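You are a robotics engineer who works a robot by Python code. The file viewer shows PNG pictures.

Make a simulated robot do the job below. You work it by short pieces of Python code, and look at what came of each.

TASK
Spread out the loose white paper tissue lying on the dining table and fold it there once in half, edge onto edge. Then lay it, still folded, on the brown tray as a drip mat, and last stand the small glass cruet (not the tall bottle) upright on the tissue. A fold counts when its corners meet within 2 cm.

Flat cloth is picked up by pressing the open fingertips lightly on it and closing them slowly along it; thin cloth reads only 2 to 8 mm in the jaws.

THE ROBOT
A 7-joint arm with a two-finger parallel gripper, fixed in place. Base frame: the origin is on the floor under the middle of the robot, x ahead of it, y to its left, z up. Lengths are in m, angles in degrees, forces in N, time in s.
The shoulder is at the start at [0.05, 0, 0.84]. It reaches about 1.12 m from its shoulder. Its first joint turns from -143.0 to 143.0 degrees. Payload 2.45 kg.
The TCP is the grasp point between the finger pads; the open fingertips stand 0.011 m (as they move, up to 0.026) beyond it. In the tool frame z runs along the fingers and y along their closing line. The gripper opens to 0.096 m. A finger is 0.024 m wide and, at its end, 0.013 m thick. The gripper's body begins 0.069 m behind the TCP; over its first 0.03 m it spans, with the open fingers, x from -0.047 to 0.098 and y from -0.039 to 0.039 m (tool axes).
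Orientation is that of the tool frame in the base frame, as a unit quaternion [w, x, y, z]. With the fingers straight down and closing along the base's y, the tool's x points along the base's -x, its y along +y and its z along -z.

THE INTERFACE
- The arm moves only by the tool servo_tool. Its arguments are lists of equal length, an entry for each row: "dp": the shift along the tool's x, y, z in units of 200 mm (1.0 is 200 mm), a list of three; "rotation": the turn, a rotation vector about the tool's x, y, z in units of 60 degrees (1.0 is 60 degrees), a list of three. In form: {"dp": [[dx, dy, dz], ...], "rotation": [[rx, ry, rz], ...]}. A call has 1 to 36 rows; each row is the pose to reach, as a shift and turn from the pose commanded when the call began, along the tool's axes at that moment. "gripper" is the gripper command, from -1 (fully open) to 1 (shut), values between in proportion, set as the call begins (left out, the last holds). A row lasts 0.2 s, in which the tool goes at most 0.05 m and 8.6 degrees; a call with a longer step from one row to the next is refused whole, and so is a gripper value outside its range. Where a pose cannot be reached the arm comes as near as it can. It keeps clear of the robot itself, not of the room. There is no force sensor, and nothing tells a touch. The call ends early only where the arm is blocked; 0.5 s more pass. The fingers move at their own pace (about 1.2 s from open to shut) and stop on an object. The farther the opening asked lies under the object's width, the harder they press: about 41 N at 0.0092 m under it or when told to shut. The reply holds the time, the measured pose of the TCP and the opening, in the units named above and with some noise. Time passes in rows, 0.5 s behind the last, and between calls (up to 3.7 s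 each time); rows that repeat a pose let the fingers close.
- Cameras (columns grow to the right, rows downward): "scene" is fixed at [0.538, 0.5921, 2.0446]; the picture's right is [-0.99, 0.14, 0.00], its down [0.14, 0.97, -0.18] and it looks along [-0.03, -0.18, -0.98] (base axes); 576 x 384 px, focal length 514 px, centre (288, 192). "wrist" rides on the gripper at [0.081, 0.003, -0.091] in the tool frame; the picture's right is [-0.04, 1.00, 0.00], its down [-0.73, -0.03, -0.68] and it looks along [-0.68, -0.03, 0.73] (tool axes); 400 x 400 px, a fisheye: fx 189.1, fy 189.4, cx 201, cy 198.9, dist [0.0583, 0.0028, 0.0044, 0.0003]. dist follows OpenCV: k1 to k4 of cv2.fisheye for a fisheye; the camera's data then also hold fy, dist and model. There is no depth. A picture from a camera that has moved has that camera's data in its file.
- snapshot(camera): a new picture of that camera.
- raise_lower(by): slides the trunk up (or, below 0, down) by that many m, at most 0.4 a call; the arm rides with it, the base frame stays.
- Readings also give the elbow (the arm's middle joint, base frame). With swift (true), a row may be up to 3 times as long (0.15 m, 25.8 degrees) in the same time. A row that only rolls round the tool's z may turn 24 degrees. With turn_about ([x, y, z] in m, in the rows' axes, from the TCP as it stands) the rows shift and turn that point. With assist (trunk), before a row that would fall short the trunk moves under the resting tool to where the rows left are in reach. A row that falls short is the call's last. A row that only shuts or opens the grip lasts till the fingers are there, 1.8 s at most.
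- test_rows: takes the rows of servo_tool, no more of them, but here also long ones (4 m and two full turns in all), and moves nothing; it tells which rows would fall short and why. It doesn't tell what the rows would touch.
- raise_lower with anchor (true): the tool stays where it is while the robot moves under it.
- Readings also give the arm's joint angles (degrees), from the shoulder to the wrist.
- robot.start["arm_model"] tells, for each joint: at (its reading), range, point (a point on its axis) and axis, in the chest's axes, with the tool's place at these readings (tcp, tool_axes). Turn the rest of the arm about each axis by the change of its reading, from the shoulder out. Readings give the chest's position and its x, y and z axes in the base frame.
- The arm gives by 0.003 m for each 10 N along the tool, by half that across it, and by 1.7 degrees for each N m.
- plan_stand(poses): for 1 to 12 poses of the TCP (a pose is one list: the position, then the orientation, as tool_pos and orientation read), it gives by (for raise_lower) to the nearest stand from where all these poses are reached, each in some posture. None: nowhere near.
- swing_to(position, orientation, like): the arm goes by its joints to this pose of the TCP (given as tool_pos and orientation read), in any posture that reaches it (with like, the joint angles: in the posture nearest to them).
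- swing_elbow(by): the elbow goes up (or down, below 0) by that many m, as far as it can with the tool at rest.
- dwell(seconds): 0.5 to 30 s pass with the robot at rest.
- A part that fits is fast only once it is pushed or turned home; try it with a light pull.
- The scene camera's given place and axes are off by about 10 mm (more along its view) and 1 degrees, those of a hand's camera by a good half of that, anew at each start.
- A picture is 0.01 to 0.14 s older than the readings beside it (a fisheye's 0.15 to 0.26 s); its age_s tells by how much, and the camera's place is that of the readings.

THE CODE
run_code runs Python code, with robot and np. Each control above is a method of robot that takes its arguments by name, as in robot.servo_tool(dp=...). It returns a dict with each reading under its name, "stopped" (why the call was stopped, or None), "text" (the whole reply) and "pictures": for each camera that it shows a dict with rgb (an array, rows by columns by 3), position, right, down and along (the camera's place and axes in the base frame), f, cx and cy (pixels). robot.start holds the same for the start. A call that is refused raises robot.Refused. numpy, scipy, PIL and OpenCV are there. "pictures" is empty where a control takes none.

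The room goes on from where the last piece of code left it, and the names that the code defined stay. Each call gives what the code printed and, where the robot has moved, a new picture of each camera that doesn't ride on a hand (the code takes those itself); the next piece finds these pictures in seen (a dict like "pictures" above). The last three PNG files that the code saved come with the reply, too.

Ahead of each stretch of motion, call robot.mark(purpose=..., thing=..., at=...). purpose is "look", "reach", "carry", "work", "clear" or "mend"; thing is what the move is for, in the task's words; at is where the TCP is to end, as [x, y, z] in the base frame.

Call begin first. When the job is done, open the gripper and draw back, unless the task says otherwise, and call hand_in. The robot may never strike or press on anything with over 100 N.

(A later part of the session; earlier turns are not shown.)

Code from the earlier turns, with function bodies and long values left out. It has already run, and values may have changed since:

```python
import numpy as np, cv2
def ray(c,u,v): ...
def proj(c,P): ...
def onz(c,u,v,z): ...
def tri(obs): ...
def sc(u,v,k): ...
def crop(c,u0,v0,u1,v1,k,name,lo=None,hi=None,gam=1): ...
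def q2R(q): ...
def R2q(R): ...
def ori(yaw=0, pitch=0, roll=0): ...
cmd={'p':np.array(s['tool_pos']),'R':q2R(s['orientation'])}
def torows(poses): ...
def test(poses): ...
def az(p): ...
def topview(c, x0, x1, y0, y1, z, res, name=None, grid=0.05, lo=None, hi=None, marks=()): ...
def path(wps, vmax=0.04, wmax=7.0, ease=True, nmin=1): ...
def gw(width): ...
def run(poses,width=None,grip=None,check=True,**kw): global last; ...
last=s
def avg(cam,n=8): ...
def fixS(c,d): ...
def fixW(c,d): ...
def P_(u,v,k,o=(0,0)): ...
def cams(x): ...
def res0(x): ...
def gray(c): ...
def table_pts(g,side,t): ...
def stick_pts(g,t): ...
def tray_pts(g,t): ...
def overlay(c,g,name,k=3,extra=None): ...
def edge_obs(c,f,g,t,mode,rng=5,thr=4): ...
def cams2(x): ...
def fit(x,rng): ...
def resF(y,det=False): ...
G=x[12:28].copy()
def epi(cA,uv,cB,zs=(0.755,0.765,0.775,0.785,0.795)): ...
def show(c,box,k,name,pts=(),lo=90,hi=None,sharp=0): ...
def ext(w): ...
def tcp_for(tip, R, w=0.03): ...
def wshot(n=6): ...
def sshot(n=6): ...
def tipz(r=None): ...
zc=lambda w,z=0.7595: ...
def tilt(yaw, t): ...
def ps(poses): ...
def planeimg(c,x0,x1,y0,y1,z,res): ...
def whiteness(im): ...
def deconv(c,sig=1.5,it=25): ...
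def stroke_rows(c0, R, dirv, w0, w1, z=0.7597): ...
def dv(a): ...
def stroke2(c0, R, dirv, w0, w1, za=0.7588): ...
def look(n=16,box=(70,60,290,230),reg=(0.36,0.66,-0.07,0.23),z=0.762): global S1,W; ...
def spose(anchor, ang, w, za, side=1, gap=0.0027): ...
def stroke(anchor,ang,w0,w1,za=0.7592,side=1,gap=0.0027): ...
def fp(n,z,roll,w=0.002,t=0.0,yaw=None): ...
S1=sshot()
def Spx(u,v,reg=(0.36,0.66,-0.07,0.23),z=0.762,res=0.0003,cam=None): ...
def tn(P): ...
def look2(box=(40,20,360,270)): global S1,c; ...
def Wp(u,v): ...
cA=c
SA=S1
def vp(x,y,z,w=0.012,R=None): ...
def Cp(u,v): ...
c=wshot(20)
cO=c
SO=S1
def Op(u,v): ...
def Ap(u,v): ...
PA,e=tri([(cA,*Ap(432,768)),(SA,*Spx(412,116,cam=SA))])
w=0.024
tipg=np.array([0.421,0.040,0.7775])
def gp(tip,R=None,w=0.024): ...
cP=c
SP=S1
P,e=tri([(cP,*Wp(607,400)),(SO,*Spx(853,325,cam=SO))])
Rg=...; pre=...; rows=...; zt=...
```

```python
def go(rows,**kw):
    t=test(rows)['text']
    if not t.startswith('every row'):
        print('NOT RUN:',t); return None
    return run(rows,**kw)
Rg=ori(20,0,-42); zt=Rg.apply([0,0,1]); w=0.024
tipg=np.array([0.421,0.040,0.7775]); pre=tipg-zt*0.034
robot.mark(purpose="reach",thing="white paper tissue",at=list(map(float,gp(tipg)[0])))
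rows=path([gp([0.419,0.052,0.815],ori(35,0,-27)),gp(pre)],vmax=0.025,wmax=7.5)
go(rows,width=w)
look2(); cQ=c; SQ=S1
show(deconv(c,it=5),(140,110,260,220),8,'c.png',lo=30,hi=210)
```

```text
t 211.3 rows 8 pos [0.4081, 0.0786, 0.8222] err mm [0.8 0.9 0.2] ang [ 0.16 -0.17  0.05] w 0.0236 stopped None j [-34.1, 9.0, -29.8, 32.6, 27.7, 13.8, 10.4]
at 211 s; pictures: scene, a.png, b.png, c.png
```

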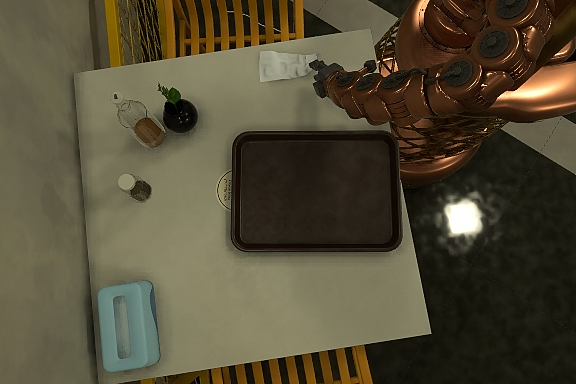

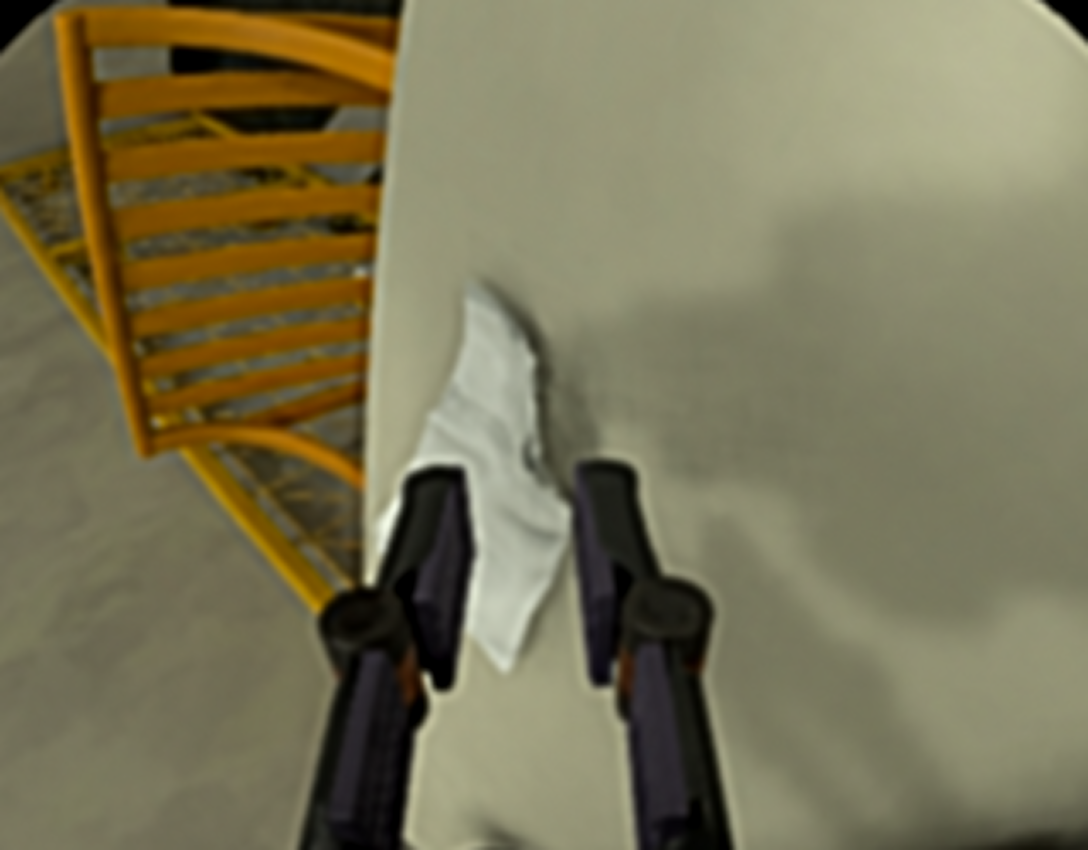

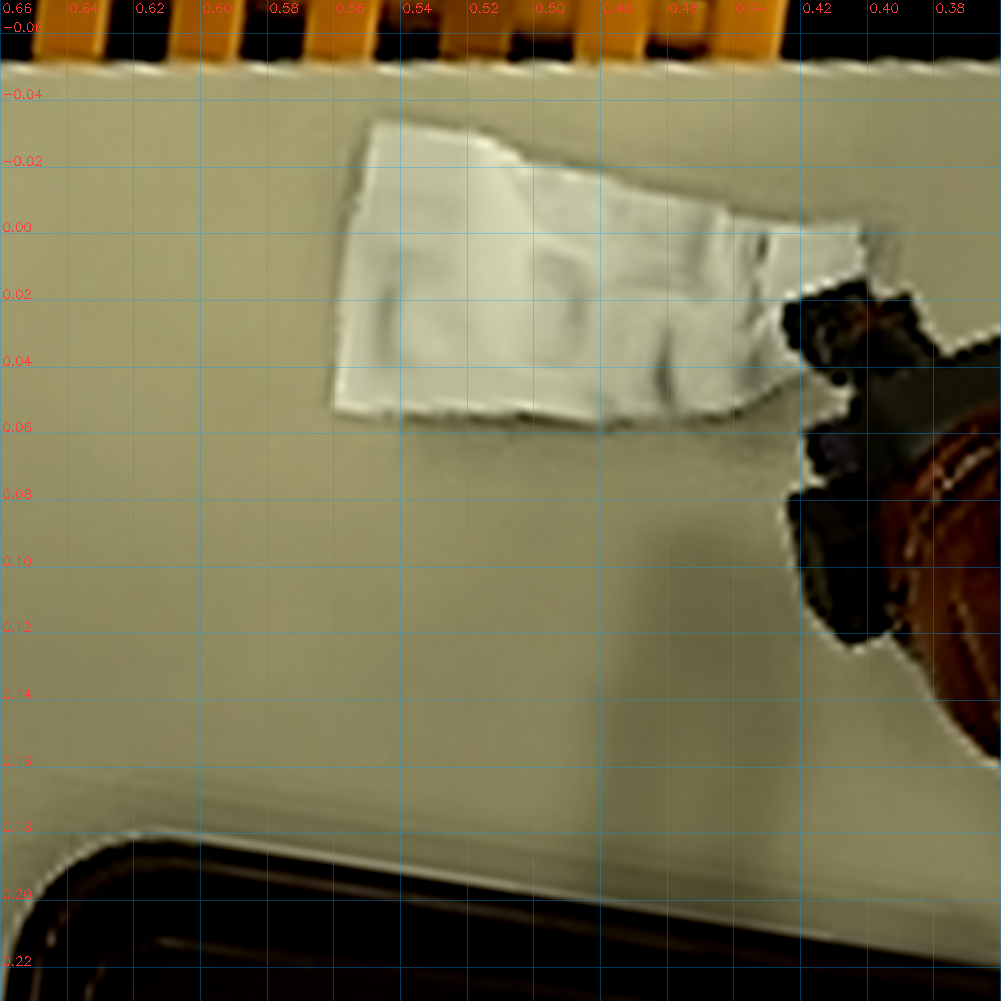

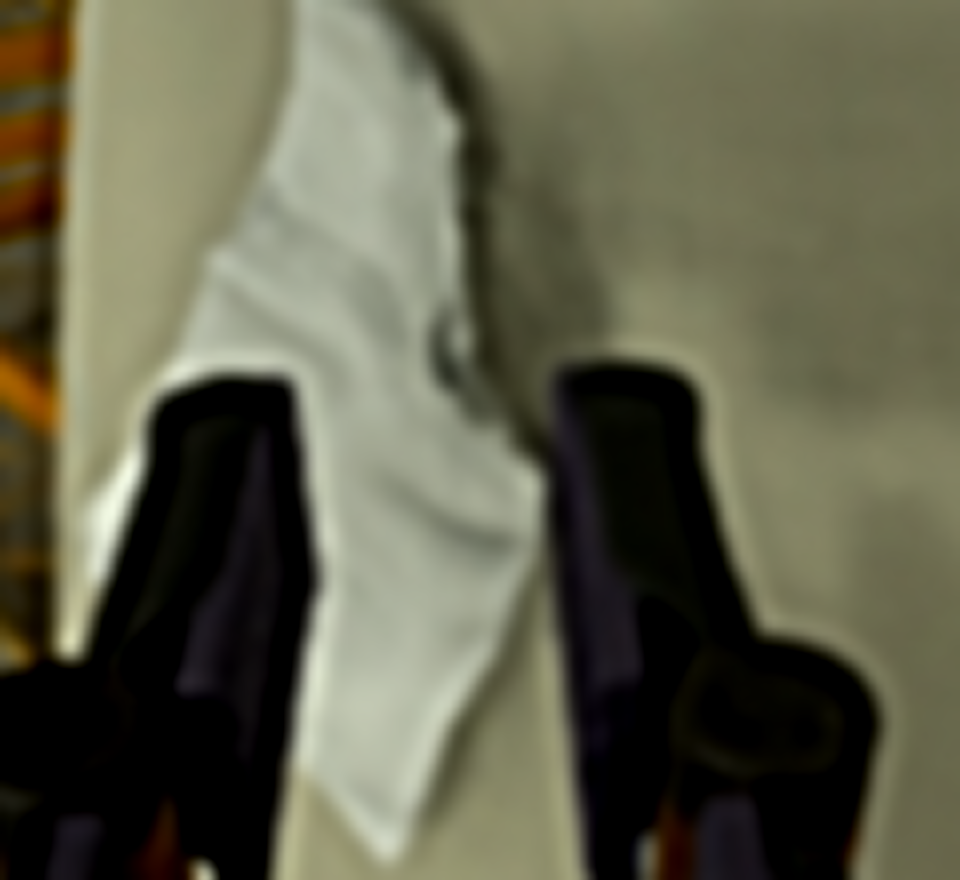

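```python
def Qp(u,v): return P_(u,v,8,(140,110))
Fn,e=tri([(cO,*Op(572,648)),(cQ,*Qp(452,378))]); print('Fn',Fn.round(4),e)
M,e=tri([(cP,*Wp(607,400)),(cQ,*Qp(458,125))]); print('M',M.round(4),e)
K,e=tri([(cO,*Op(470,620)),(cP,*Wp(555,511)),(cQ,*Qp(540,470))]); print('k',K.round(4),e)
for nm,P in dict(Fn=Fn,M=M,K=K).items(): print(nm,Rg.inv().apply(P-tipg).round(4))
def lowest(tip,w,R=None):
    R=Rg if R is None else R
    return min((np.array(tip)+R.apply([sx*.012,sy*(w/2+0.013),0]))[2] for sx in(-1,1) for sy in (-1,1))
print(lowest(tipg,0.024))
```

```text
Fn [0.4177 0.0516 0.7877] [0.0011, 0.0011]
M [0.4022 0.0324 0.7715] [0.0004, 0.0004]
k [0.435  0.0569 0.7719] [0.0007, 0.0005, 0.0006]
Fn [-0.0008  0.0021 -0.0156]
M [0.0203 0.0035 0.0049]
K [-0.0189  0.012  -0.0033]
0.7607717348410286
at 211 s; pictures: none, as the robot has not moved
```

```python
yt=Rg.apply([0,1,0])
tipf=tipg+zt*0.006+yt*0.0015
print(lowest(tipf,0.011))
go(path([gp(tipg+[0,0,0.0005])],vmax=0.012),width=0.024)
c=wshot(8); show(deconv(c,it=5),(140,110,260,220),8,'c.png',lo=30,hi=210)
tipf=tipf+[0,0,0.001]
go([gp(tipg+zt*0.002),gp(tipf)],width=0.011)
go([gp(tipf)],grip=1.0)
look2(); cR=c
```

```text
0.7596585189199584
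t 212.5 rows 4 pos [0.4159, 0.0555, 0.7953] err mm [ 0.8 -0.8 -1.9] ang [ 0.13 -0.02  0.12] w 0.0236 stopped None j [-32.2, 10.3, -29.2, 33.3, 27.8, 11.5, 10.4]
t 213.2 rows 2 pos [0.4164, 0.0545, 0.7899] err mm [ 0.3  1.  -2.4] ang [0.11 0.08 0.08] w 0.0115 stopped None j [-32.0, 10.6, -29.1, 33.3, 27.9, 11.1, 10.6]
t 214.3 rows 1 pos [0.4163, 0.0547, 0.7901] err mm [ 0.2  1.2 -2.2] ang [ 0.13 -0.02  0.12] w 0.0015 stopped None j [-32.0, 10.6, -29.1, 33.3, 27.9, 11.1, 10.6]
at 214 s; pictures: scene, c.png, a.png, b.png
```

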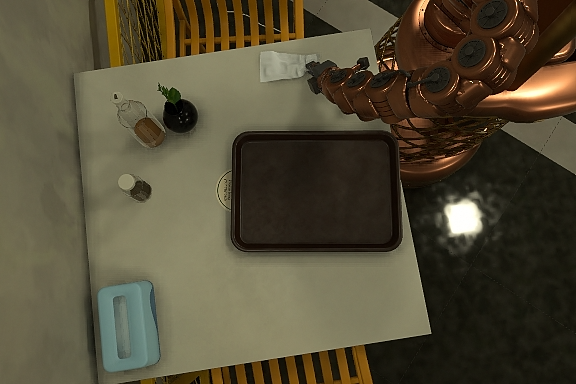

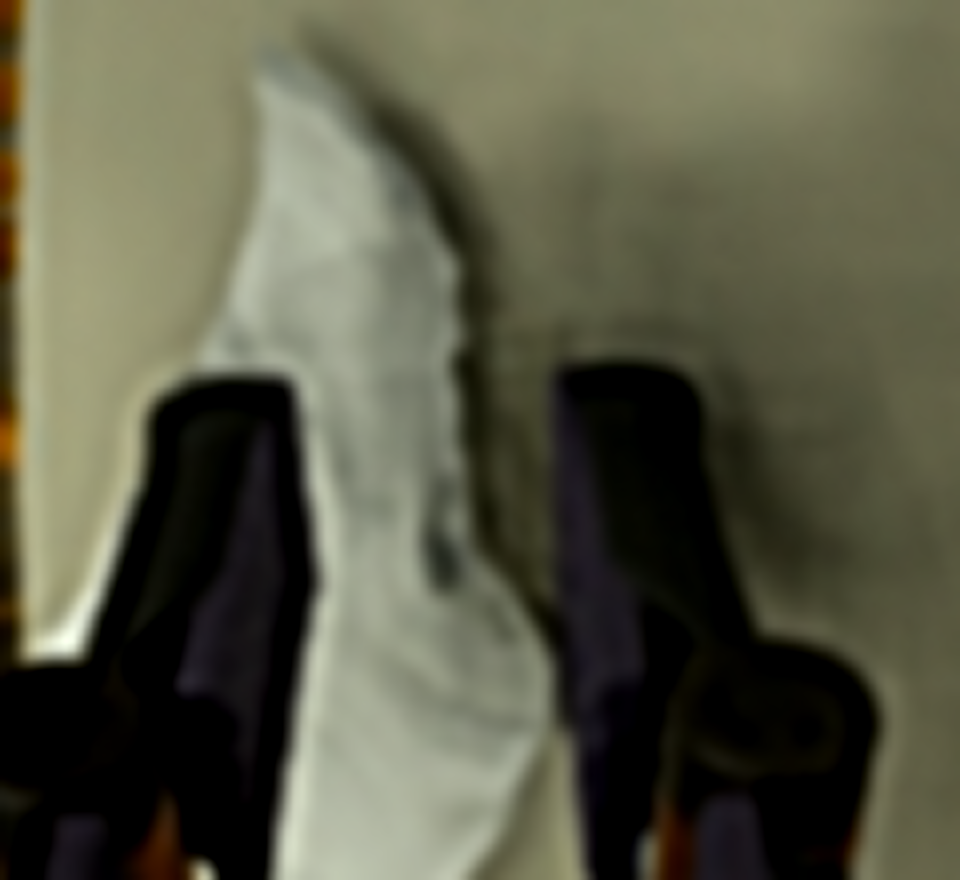

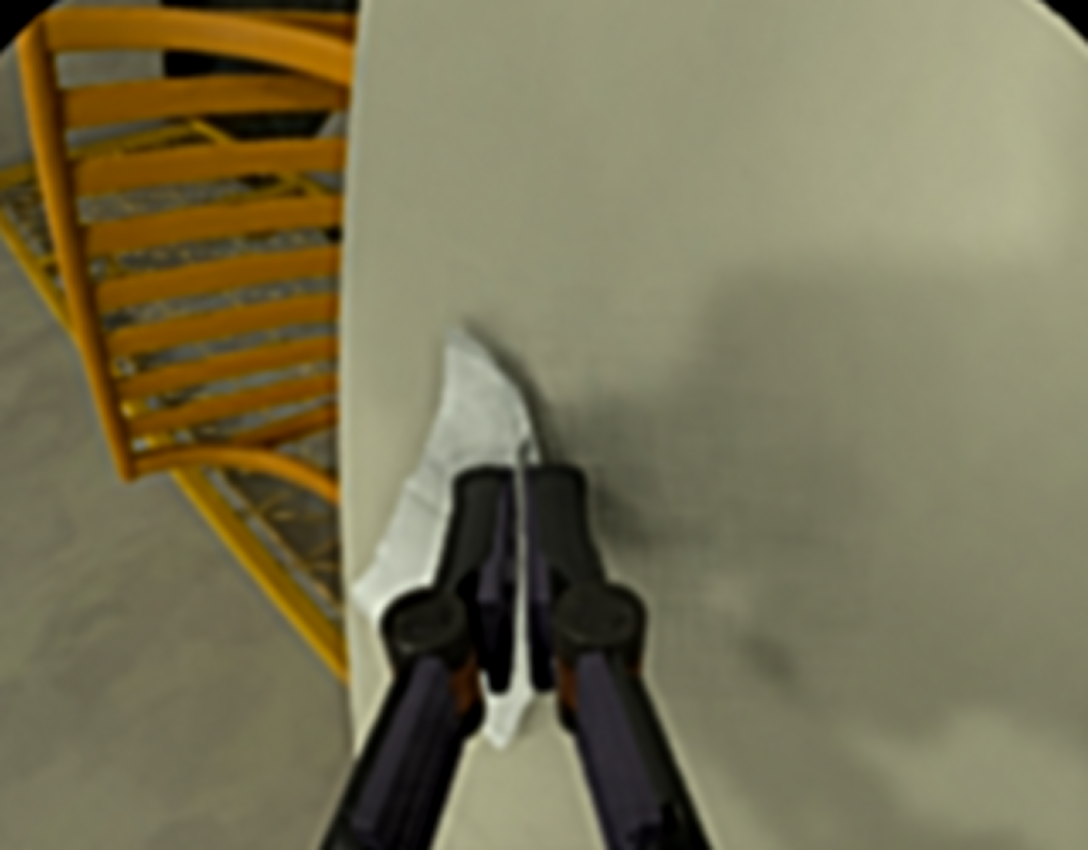

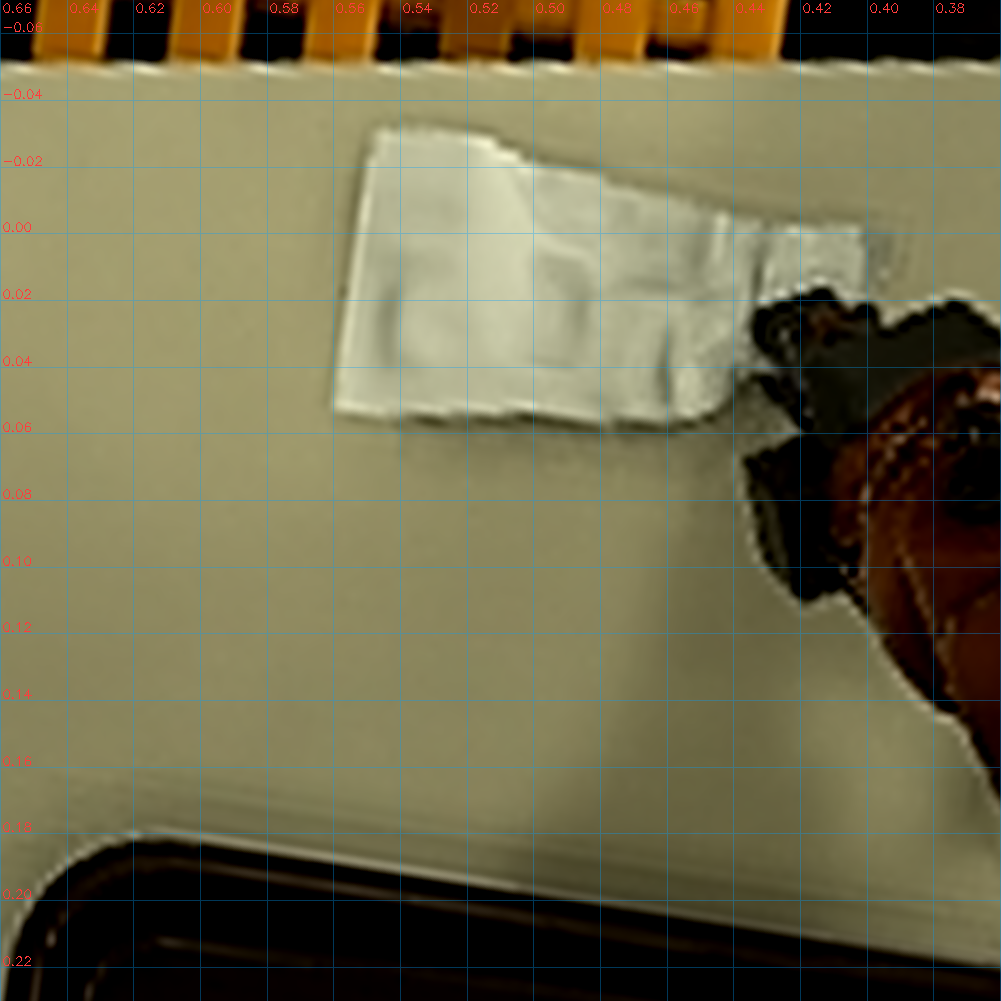

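```python
for pitch in (45,50,55,60):
    out=[]
    az=np.degrees(np.arctan2(0.296,0.851))
    out.append(ps([(np.array([0.901,0.296,0.825]),ori(az,pitch,0)),(np.array([0.901,0.296,0.875]),ori(az,pitch,0))]))
    for xy in [(0.47,0.36),(0.52,0.355),(0.55,0.35)]:
        a2=np.degrees(np.arctan2(xy[1],xy[0]-0.05))
        out.append(ps([(np.array([*xy,0.83]),ori(a2,pitch,0)),(np.array([*xy,0.875]),ori(a2,pitch,0))]))
    print(pitch,out)
robot.mark(purpose="carry",thing="white paper tissue",at=[0.45,0.39,0.795])
pG=cmd['p'].copy()
go(path([(pG+[0,0.002,0.012],Rg),(pG+[0.002,0.012,0.045],Rg)],vmax=0.012),grip=1.0)
look2(); cS=c
```

```text
45 [0.1, 0.0, 0.0, 0.0]
50 [0.1, 0.0, 0.0, 0.0]
55 [0.1, -0.1, 0.0, 0.0]
60 [0.0, -0.2, 0.0, 0.0]
t 215.9 rows 5 pos [0.4189, 0.0661, 0.8356] err mm [ 0.8  0.6 -1.7] ang [ 0.13 -0.02  0.12] w 0.0015 stopped None j [-31.4, 8.3, -29.5, 32.4, 25.7, 13.9, 8.6]
at 216 s; pictures: scene, a.png, b.png
```

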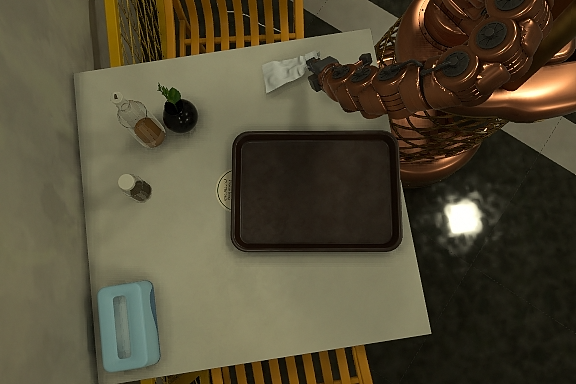

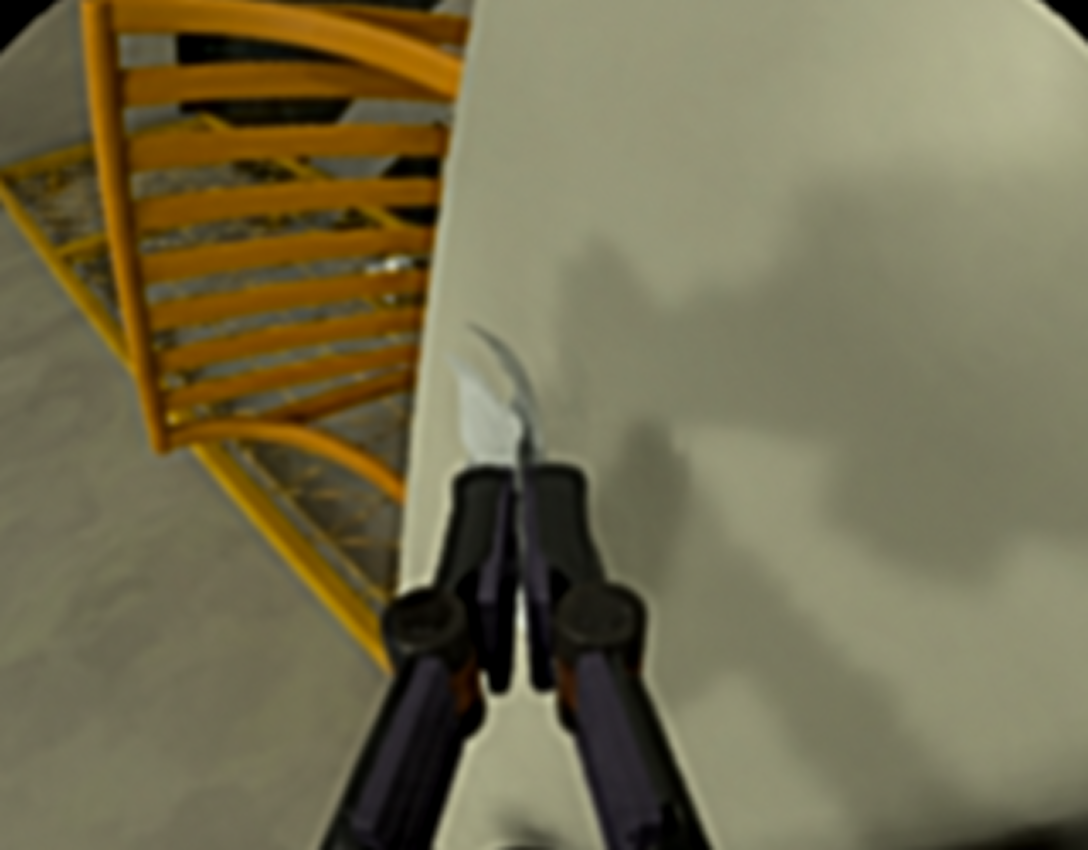

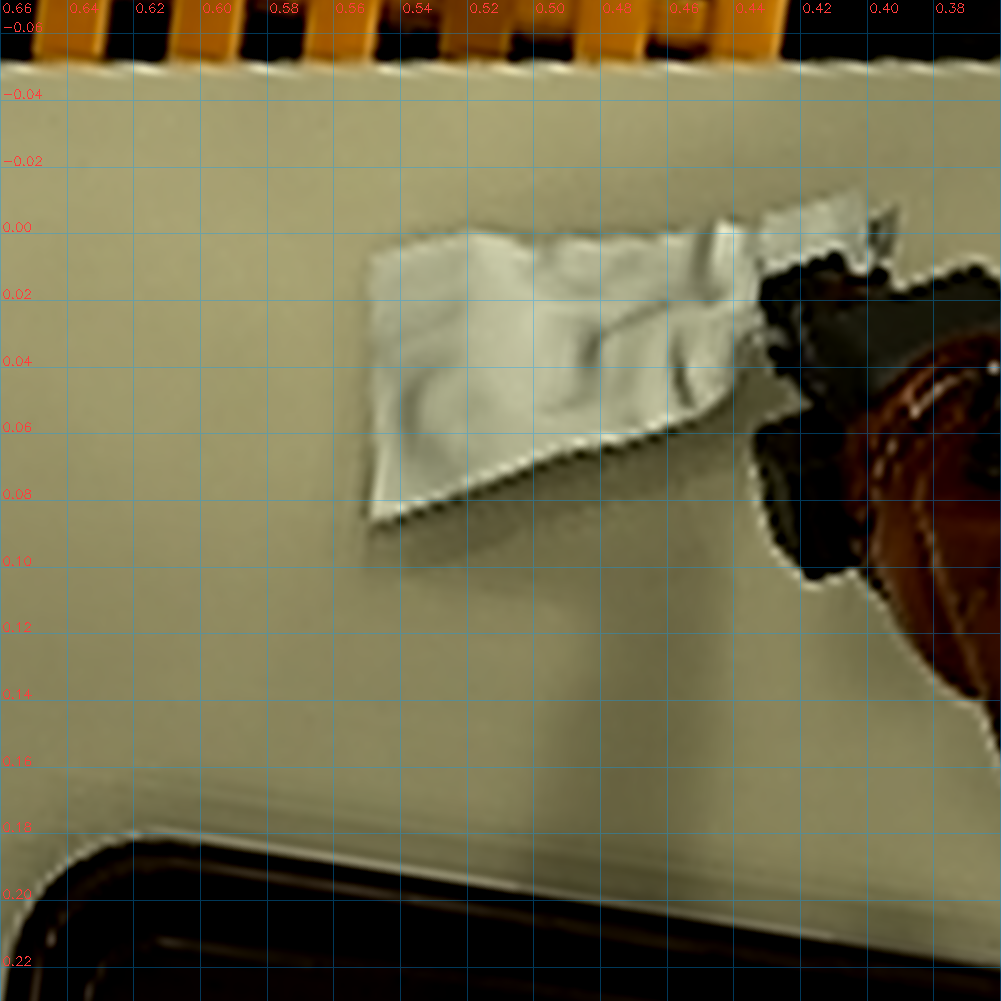

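```python
Rc=ori(17,0,-52)
go(path([gp([0.432,0.07,0.85],ori(18,0,-48),0.002),gp([0.44,0.105,0.872],Rc,0.002)],vmax=0.015,wmax=3),grip=1.0)
look2(); cT=c; ST=S1
```

```text
t 218.1 rows 7 pos [0.435, 0.1258, 0.8851] err mm [ 0.9  1.5 -2.6] ang [ 0.36  0.4  -0.01] w 0.0015 stopped None j [-29.4, 9.2, -28.8, 26.3, 7.7, 22.3, 26.9]
at 218 s; pictures: scene, a.png, b.png
```

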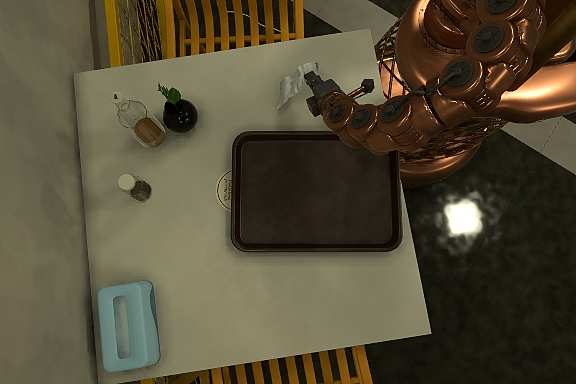

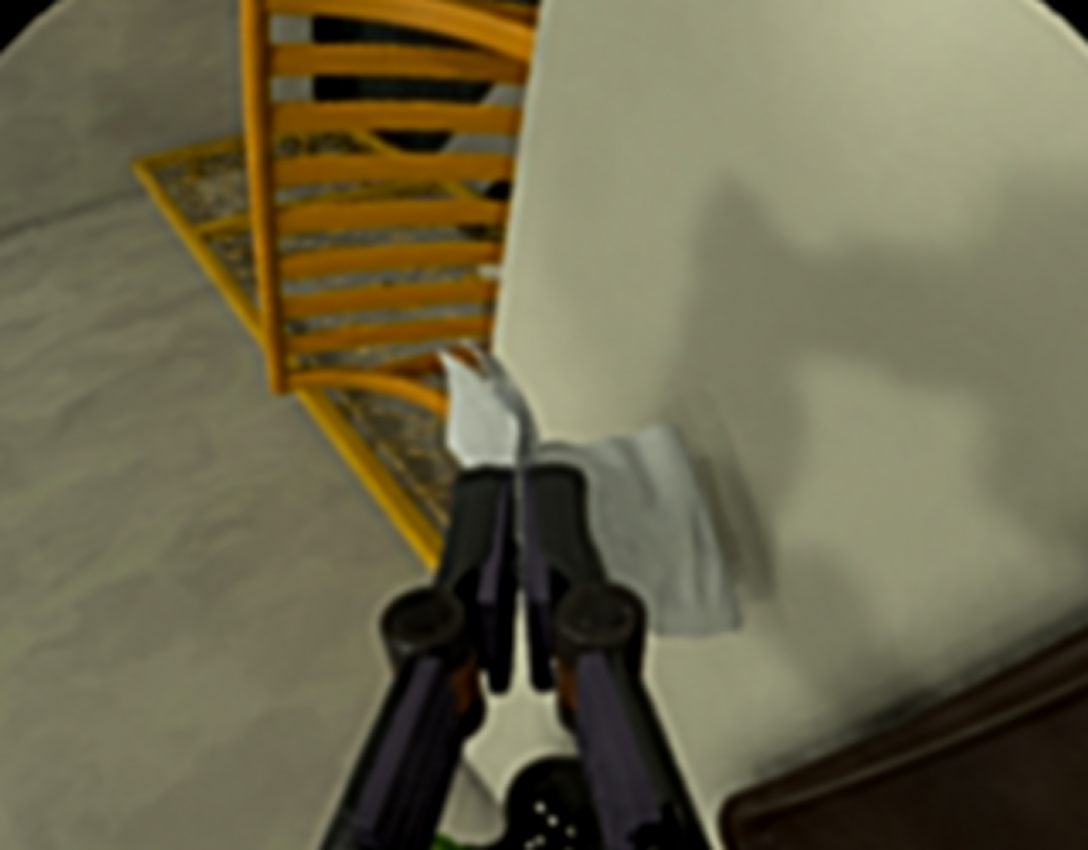

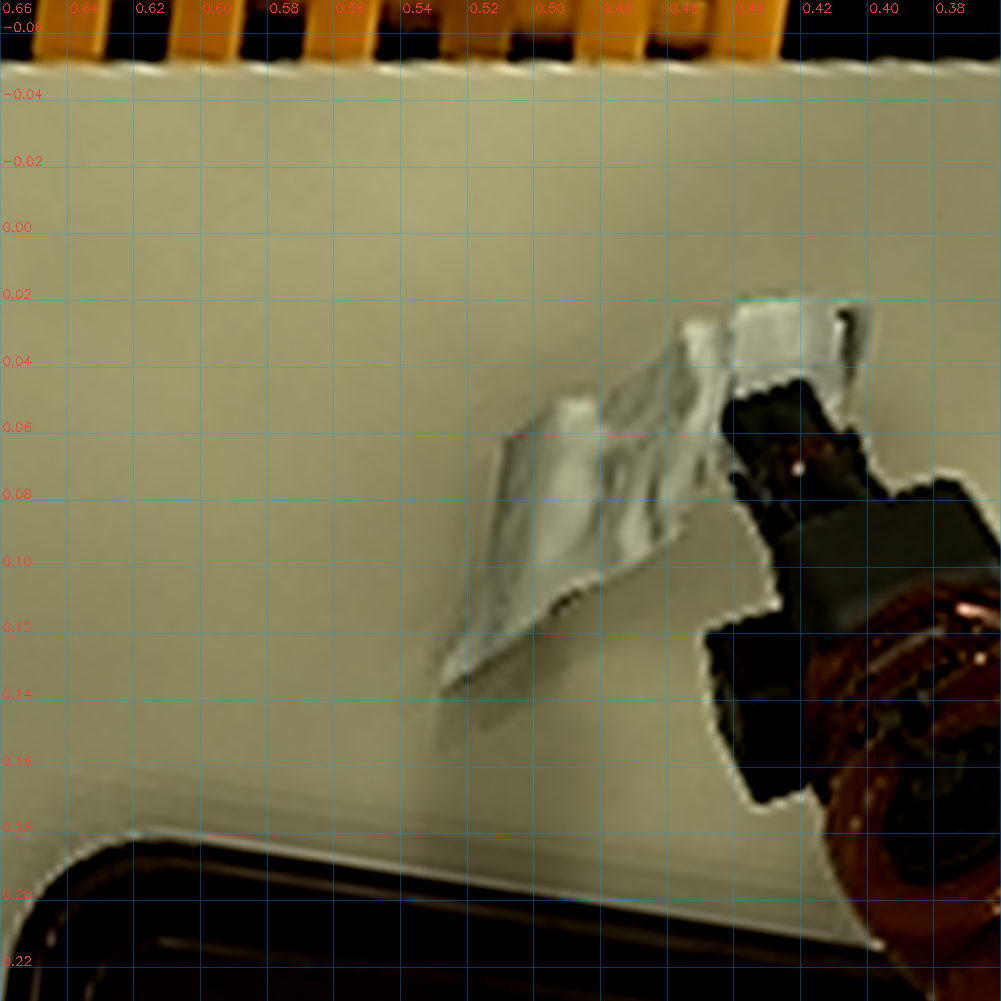

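```python
Ff,e=tri([(cT,*Wp(740,628)),(ST,*Spx(443,690))]); print('Ff',Ff.round(4),e)
A_,e=tri([(cT,*Wp(665,425)),(ST,*Spx(505,443))]); print('A',A_.round(4),e)
tipc=np.array(last['tool_pos'])+q2R(last['orientation']).apply([0,0,0.0255]); print(tipc)
show(deconv(cT,it=5),(160,110,290,220),8,'c.png',lo=50,hi=210)
print(G)
```

```text
Ff [0.5273 0.1397 0.7719] [0.0008, 0.0008]
A [0.5075 0.0506 0.7356] [0.0012, 0.0012]
[0.44075971 0.10668307 0.86923751]
[ 0.75514088  0.24317582  1.05157785 -0.05476897  0.75260662  0.00136764
  0.65541832  0.33056048  0.05380345  0.4639871   0.36519434 -0.15084231
  0.21037199  0.15401085  0.04468035  0.77571801]
at 218 s; pictures: c.png
```

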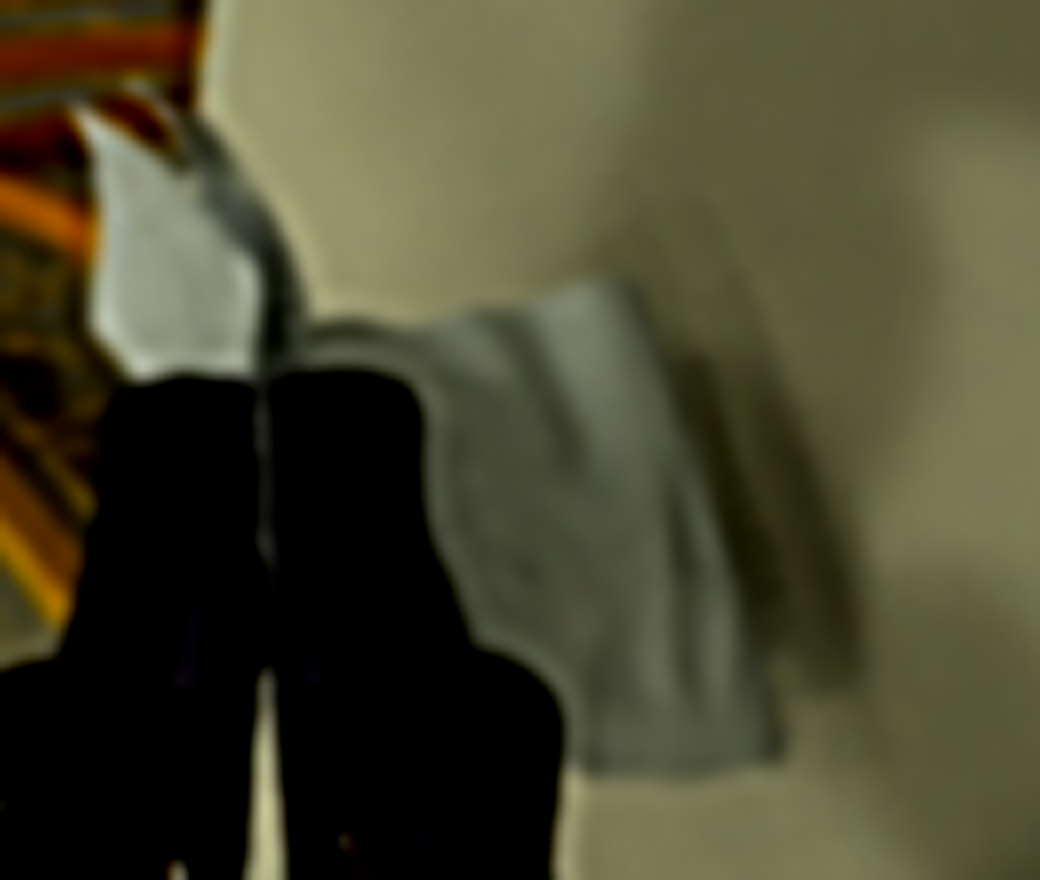

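```python
Rc2=ori(18,0,-50)
rows=path([gp([0.452,0.125,0.918],Rc,0.002),gp([0.485,0.20,0.932],Rc,0.002),gp([0.530,0.305,0.928],Rc,0.002),gp([0.545,0.338,0.895],Rc2,0.002)],vmax=0.022,wmax=3)
end=[gp([0.515,0.35,0.85],Rc2,0.002),gp([0.468,0.368,0.78],Rg,0.002)]
print(test(rows+end)['text'])
robot.mark(purpose="carry",thing="white paper tissue",at=list(map(float,end[-1][0])))
go(rows,grip=1.0)
REG=(0.38,0.68,0.20,0.50)
def look3(box=(40,20,360,270),lo=10,hi=210):
    global c,S1
    c=wshot(10); show(deconv(c,it=5),box,3.4,'a.png',lo=lo,hi=hi)
    S1=sshot(10); topview(S1,*REG,0.765,0.0003,'b.png',grid=0.02,lo=10,hi=200)
def Tp(u,v,cam=None): return Spx(u,v,reg=REG,z=0.765,cam=cam)
look3(); cU=c; SU=S1
```

```text
every row is in reach
t 222.2 rows 17 pos [0.5399, 0.3557, 0.9083] err mm [ 0.9 -0.9 -3.1] ang [-0.08  0.06  0.12] w 0.0015 stopped None j [-44.6, 22.6, -7.6, 6.6, -35.0, 38.6, 32.1]
at 223 s; pictures: scene, a.png, b.png
```

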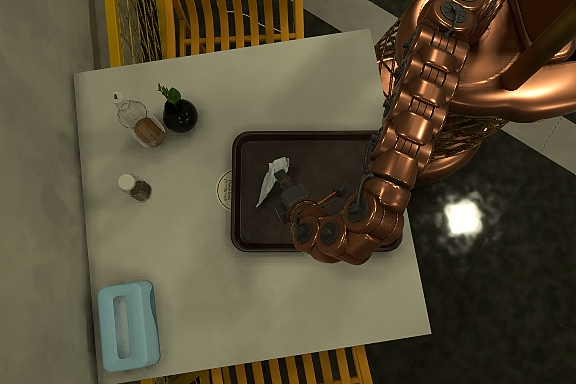

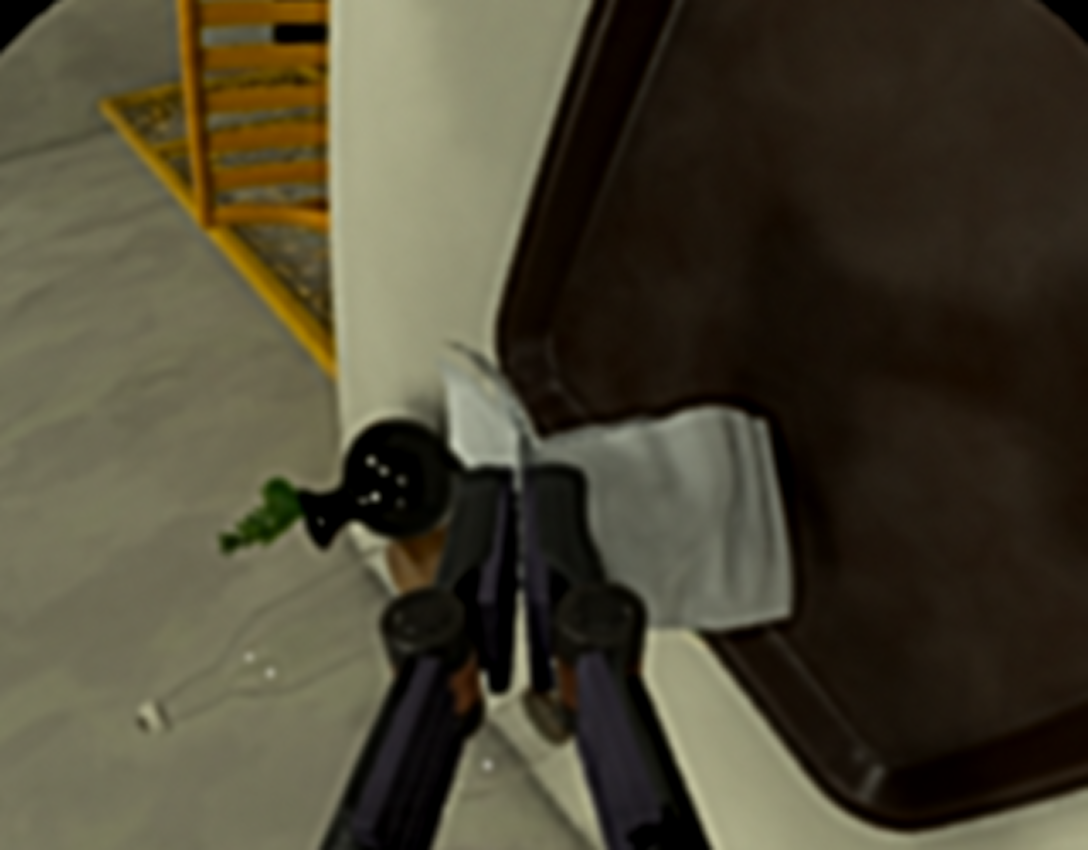

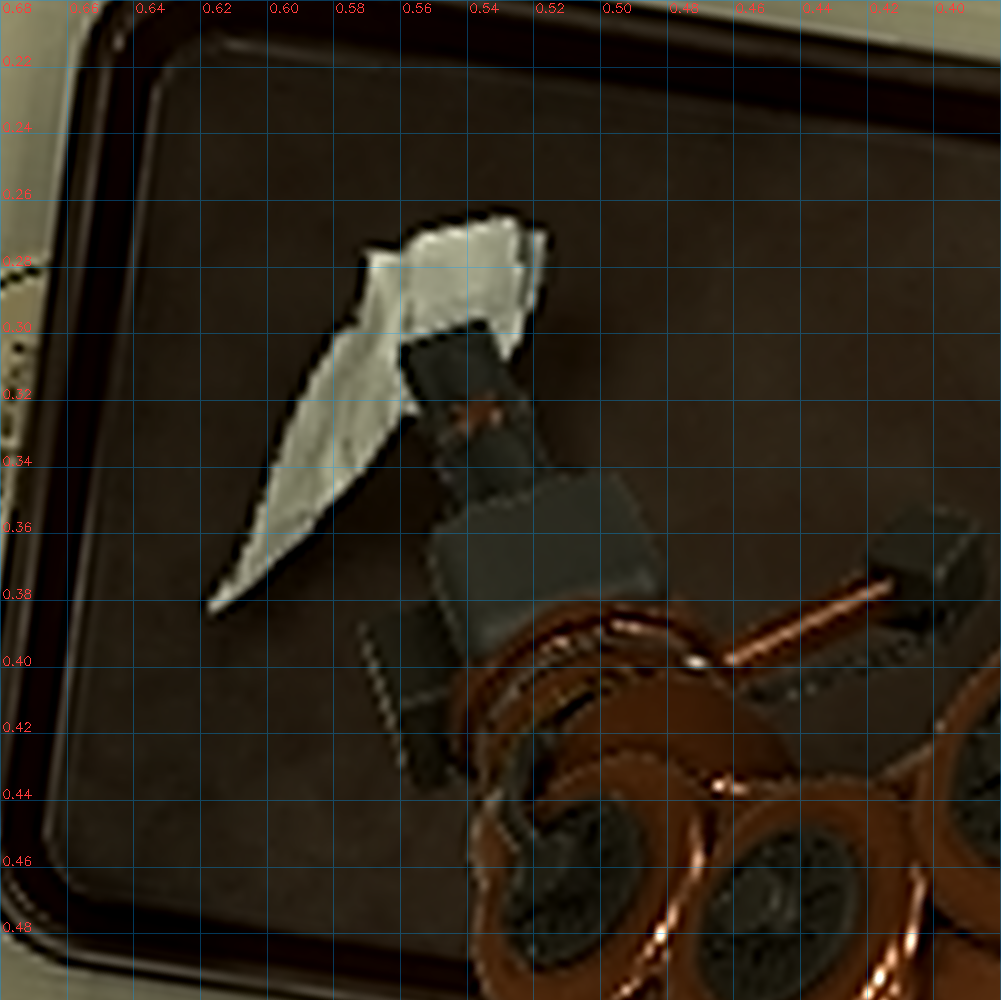

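```python
Ff,e=tri([(cU,*Wp(792,615)),(SU,*Tp(210,610))]); print('Ff',Ff.round(4),e)
print([onz(cU,*Wp(767,420),z).round(3) for z in (0.76,0.765,0.77,0.775)])
show(deconv(cU,it=5),(180,110,300,220),8,'c.png',lo=20,hi=200)
rows=path([gp([0.538,0.341,0.880],Rc2,0.002),gp([0.520,0.348,0.862],Rc2,0.002),gp([0.494,0.358,0.835],ori(19,0,-47),0.002)],vmax=0.010,wmax=2)
go(rows,grip=1.0)
look3(); cV=c; SV=S1
```

```text
Ff [0.6158 0.3867 0.7859] [0.0001, 0.0001]
[array([0.575, 0.329, 0.76 ]), array([0.571, 0.331, 0.765]), array([0.568, 0.333, 0.77 ]), array([0.565, 0.335, 0.775])]
t 225.3 rows 11 pos [0.4878, 0.3758, 0.8528] err mm [-0.1  0.1  0.4] ang [-0.01  0.1   0.29] w 0.0015 stopped None j [-52.3, 21.6, -4.8, 10.5, -30.7, 34.8, 41.4]
at 225 s; pictures: scene, c.png, a.png, b.png
```

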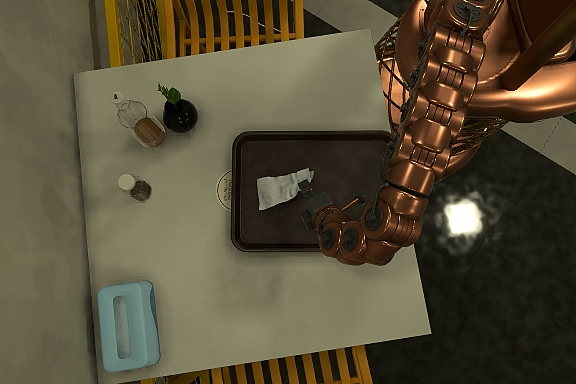

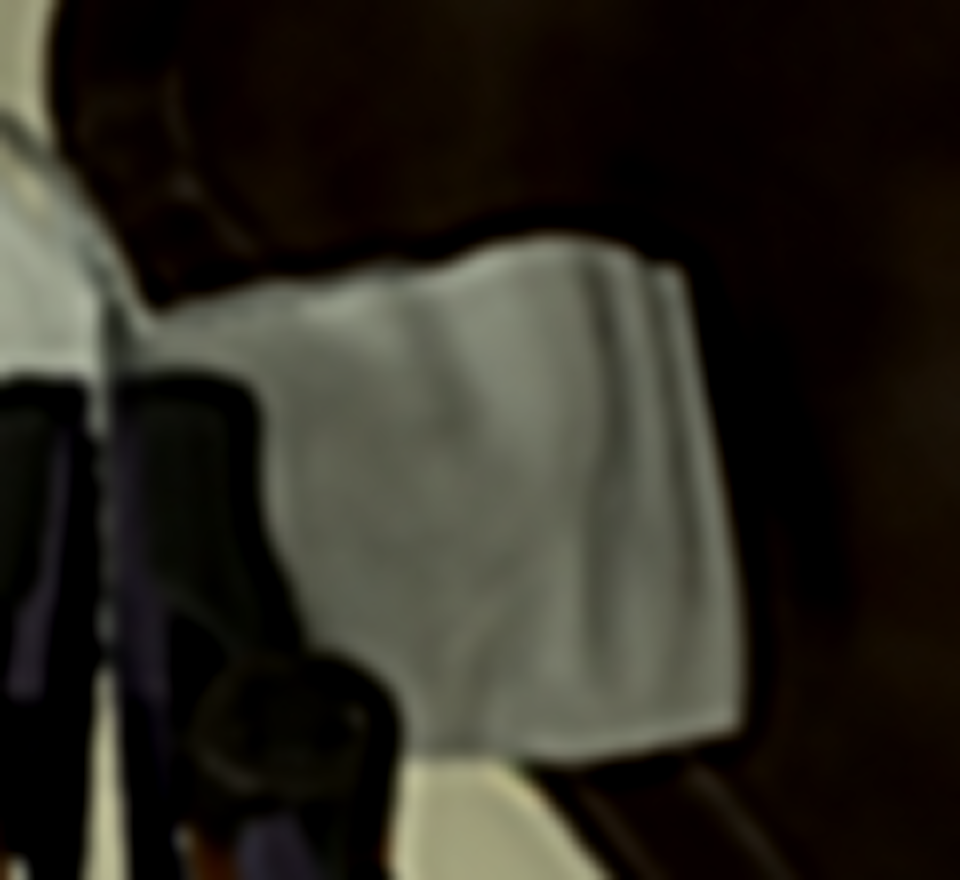

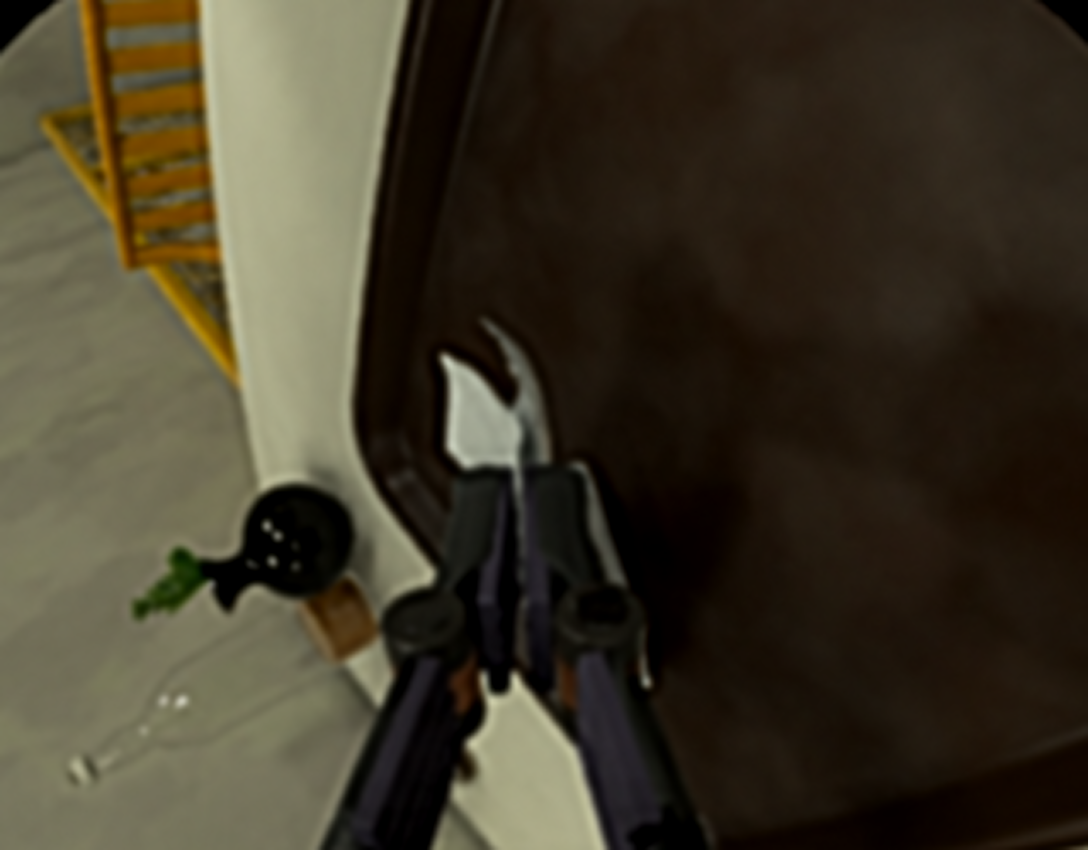

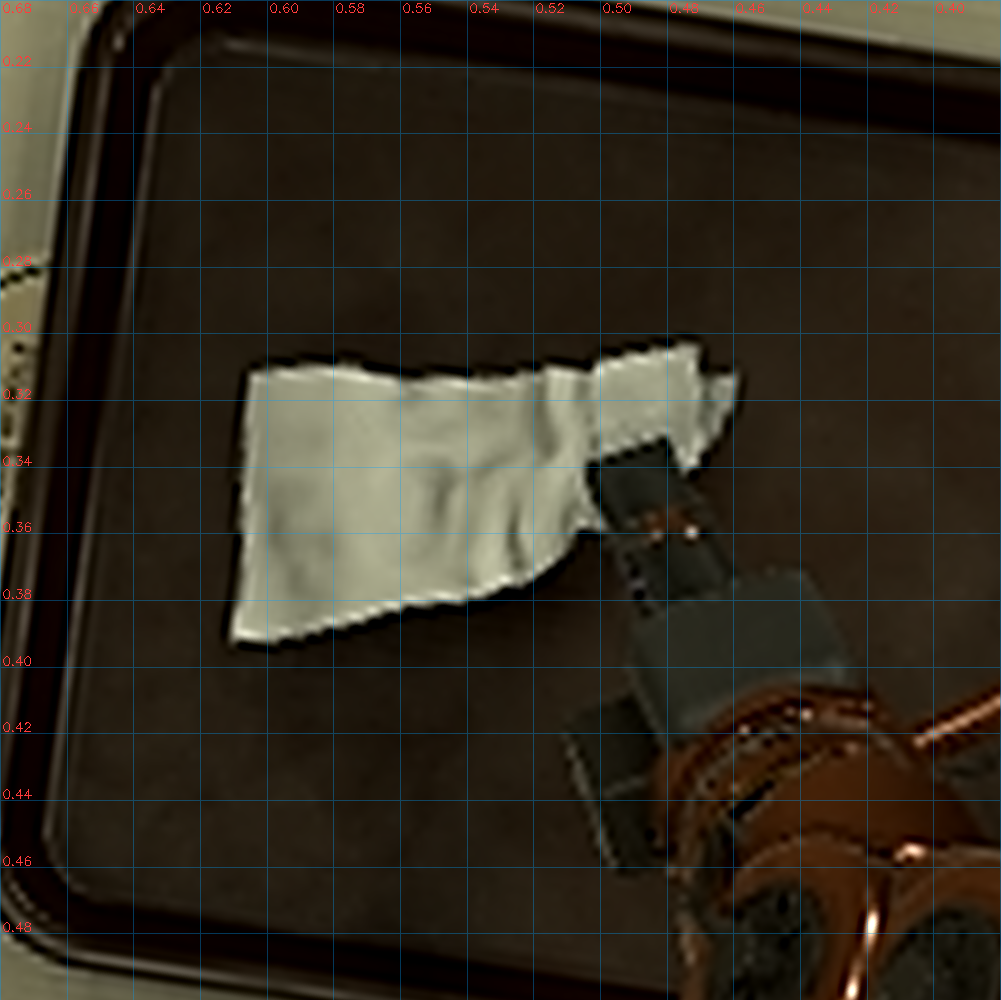

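```python
Re=ori(18,0,-45)
rows=path([gp([0.476,0.367,0.808],ori(18.5,0,-46),0.002),gp([0.464,0.374,0.785],Re,0.002)],vmax=0.010,wmax=2)
go(rows,grip=1.0)
look3(); cW=c; SW=S1
```

```text
t 227.3 rows 8 pos [0.4582, 0.3914, 0.8024] err mm [-0.2  0.2 -0.7] ang [-0.01 -0.12  0.36] w 0.0015 stopped None j [-54.0, 22.5, -5.0, 11.2, -27.3, 33.3, 47.1]
at 227 s; pictures: scene, a.png, b.png
```

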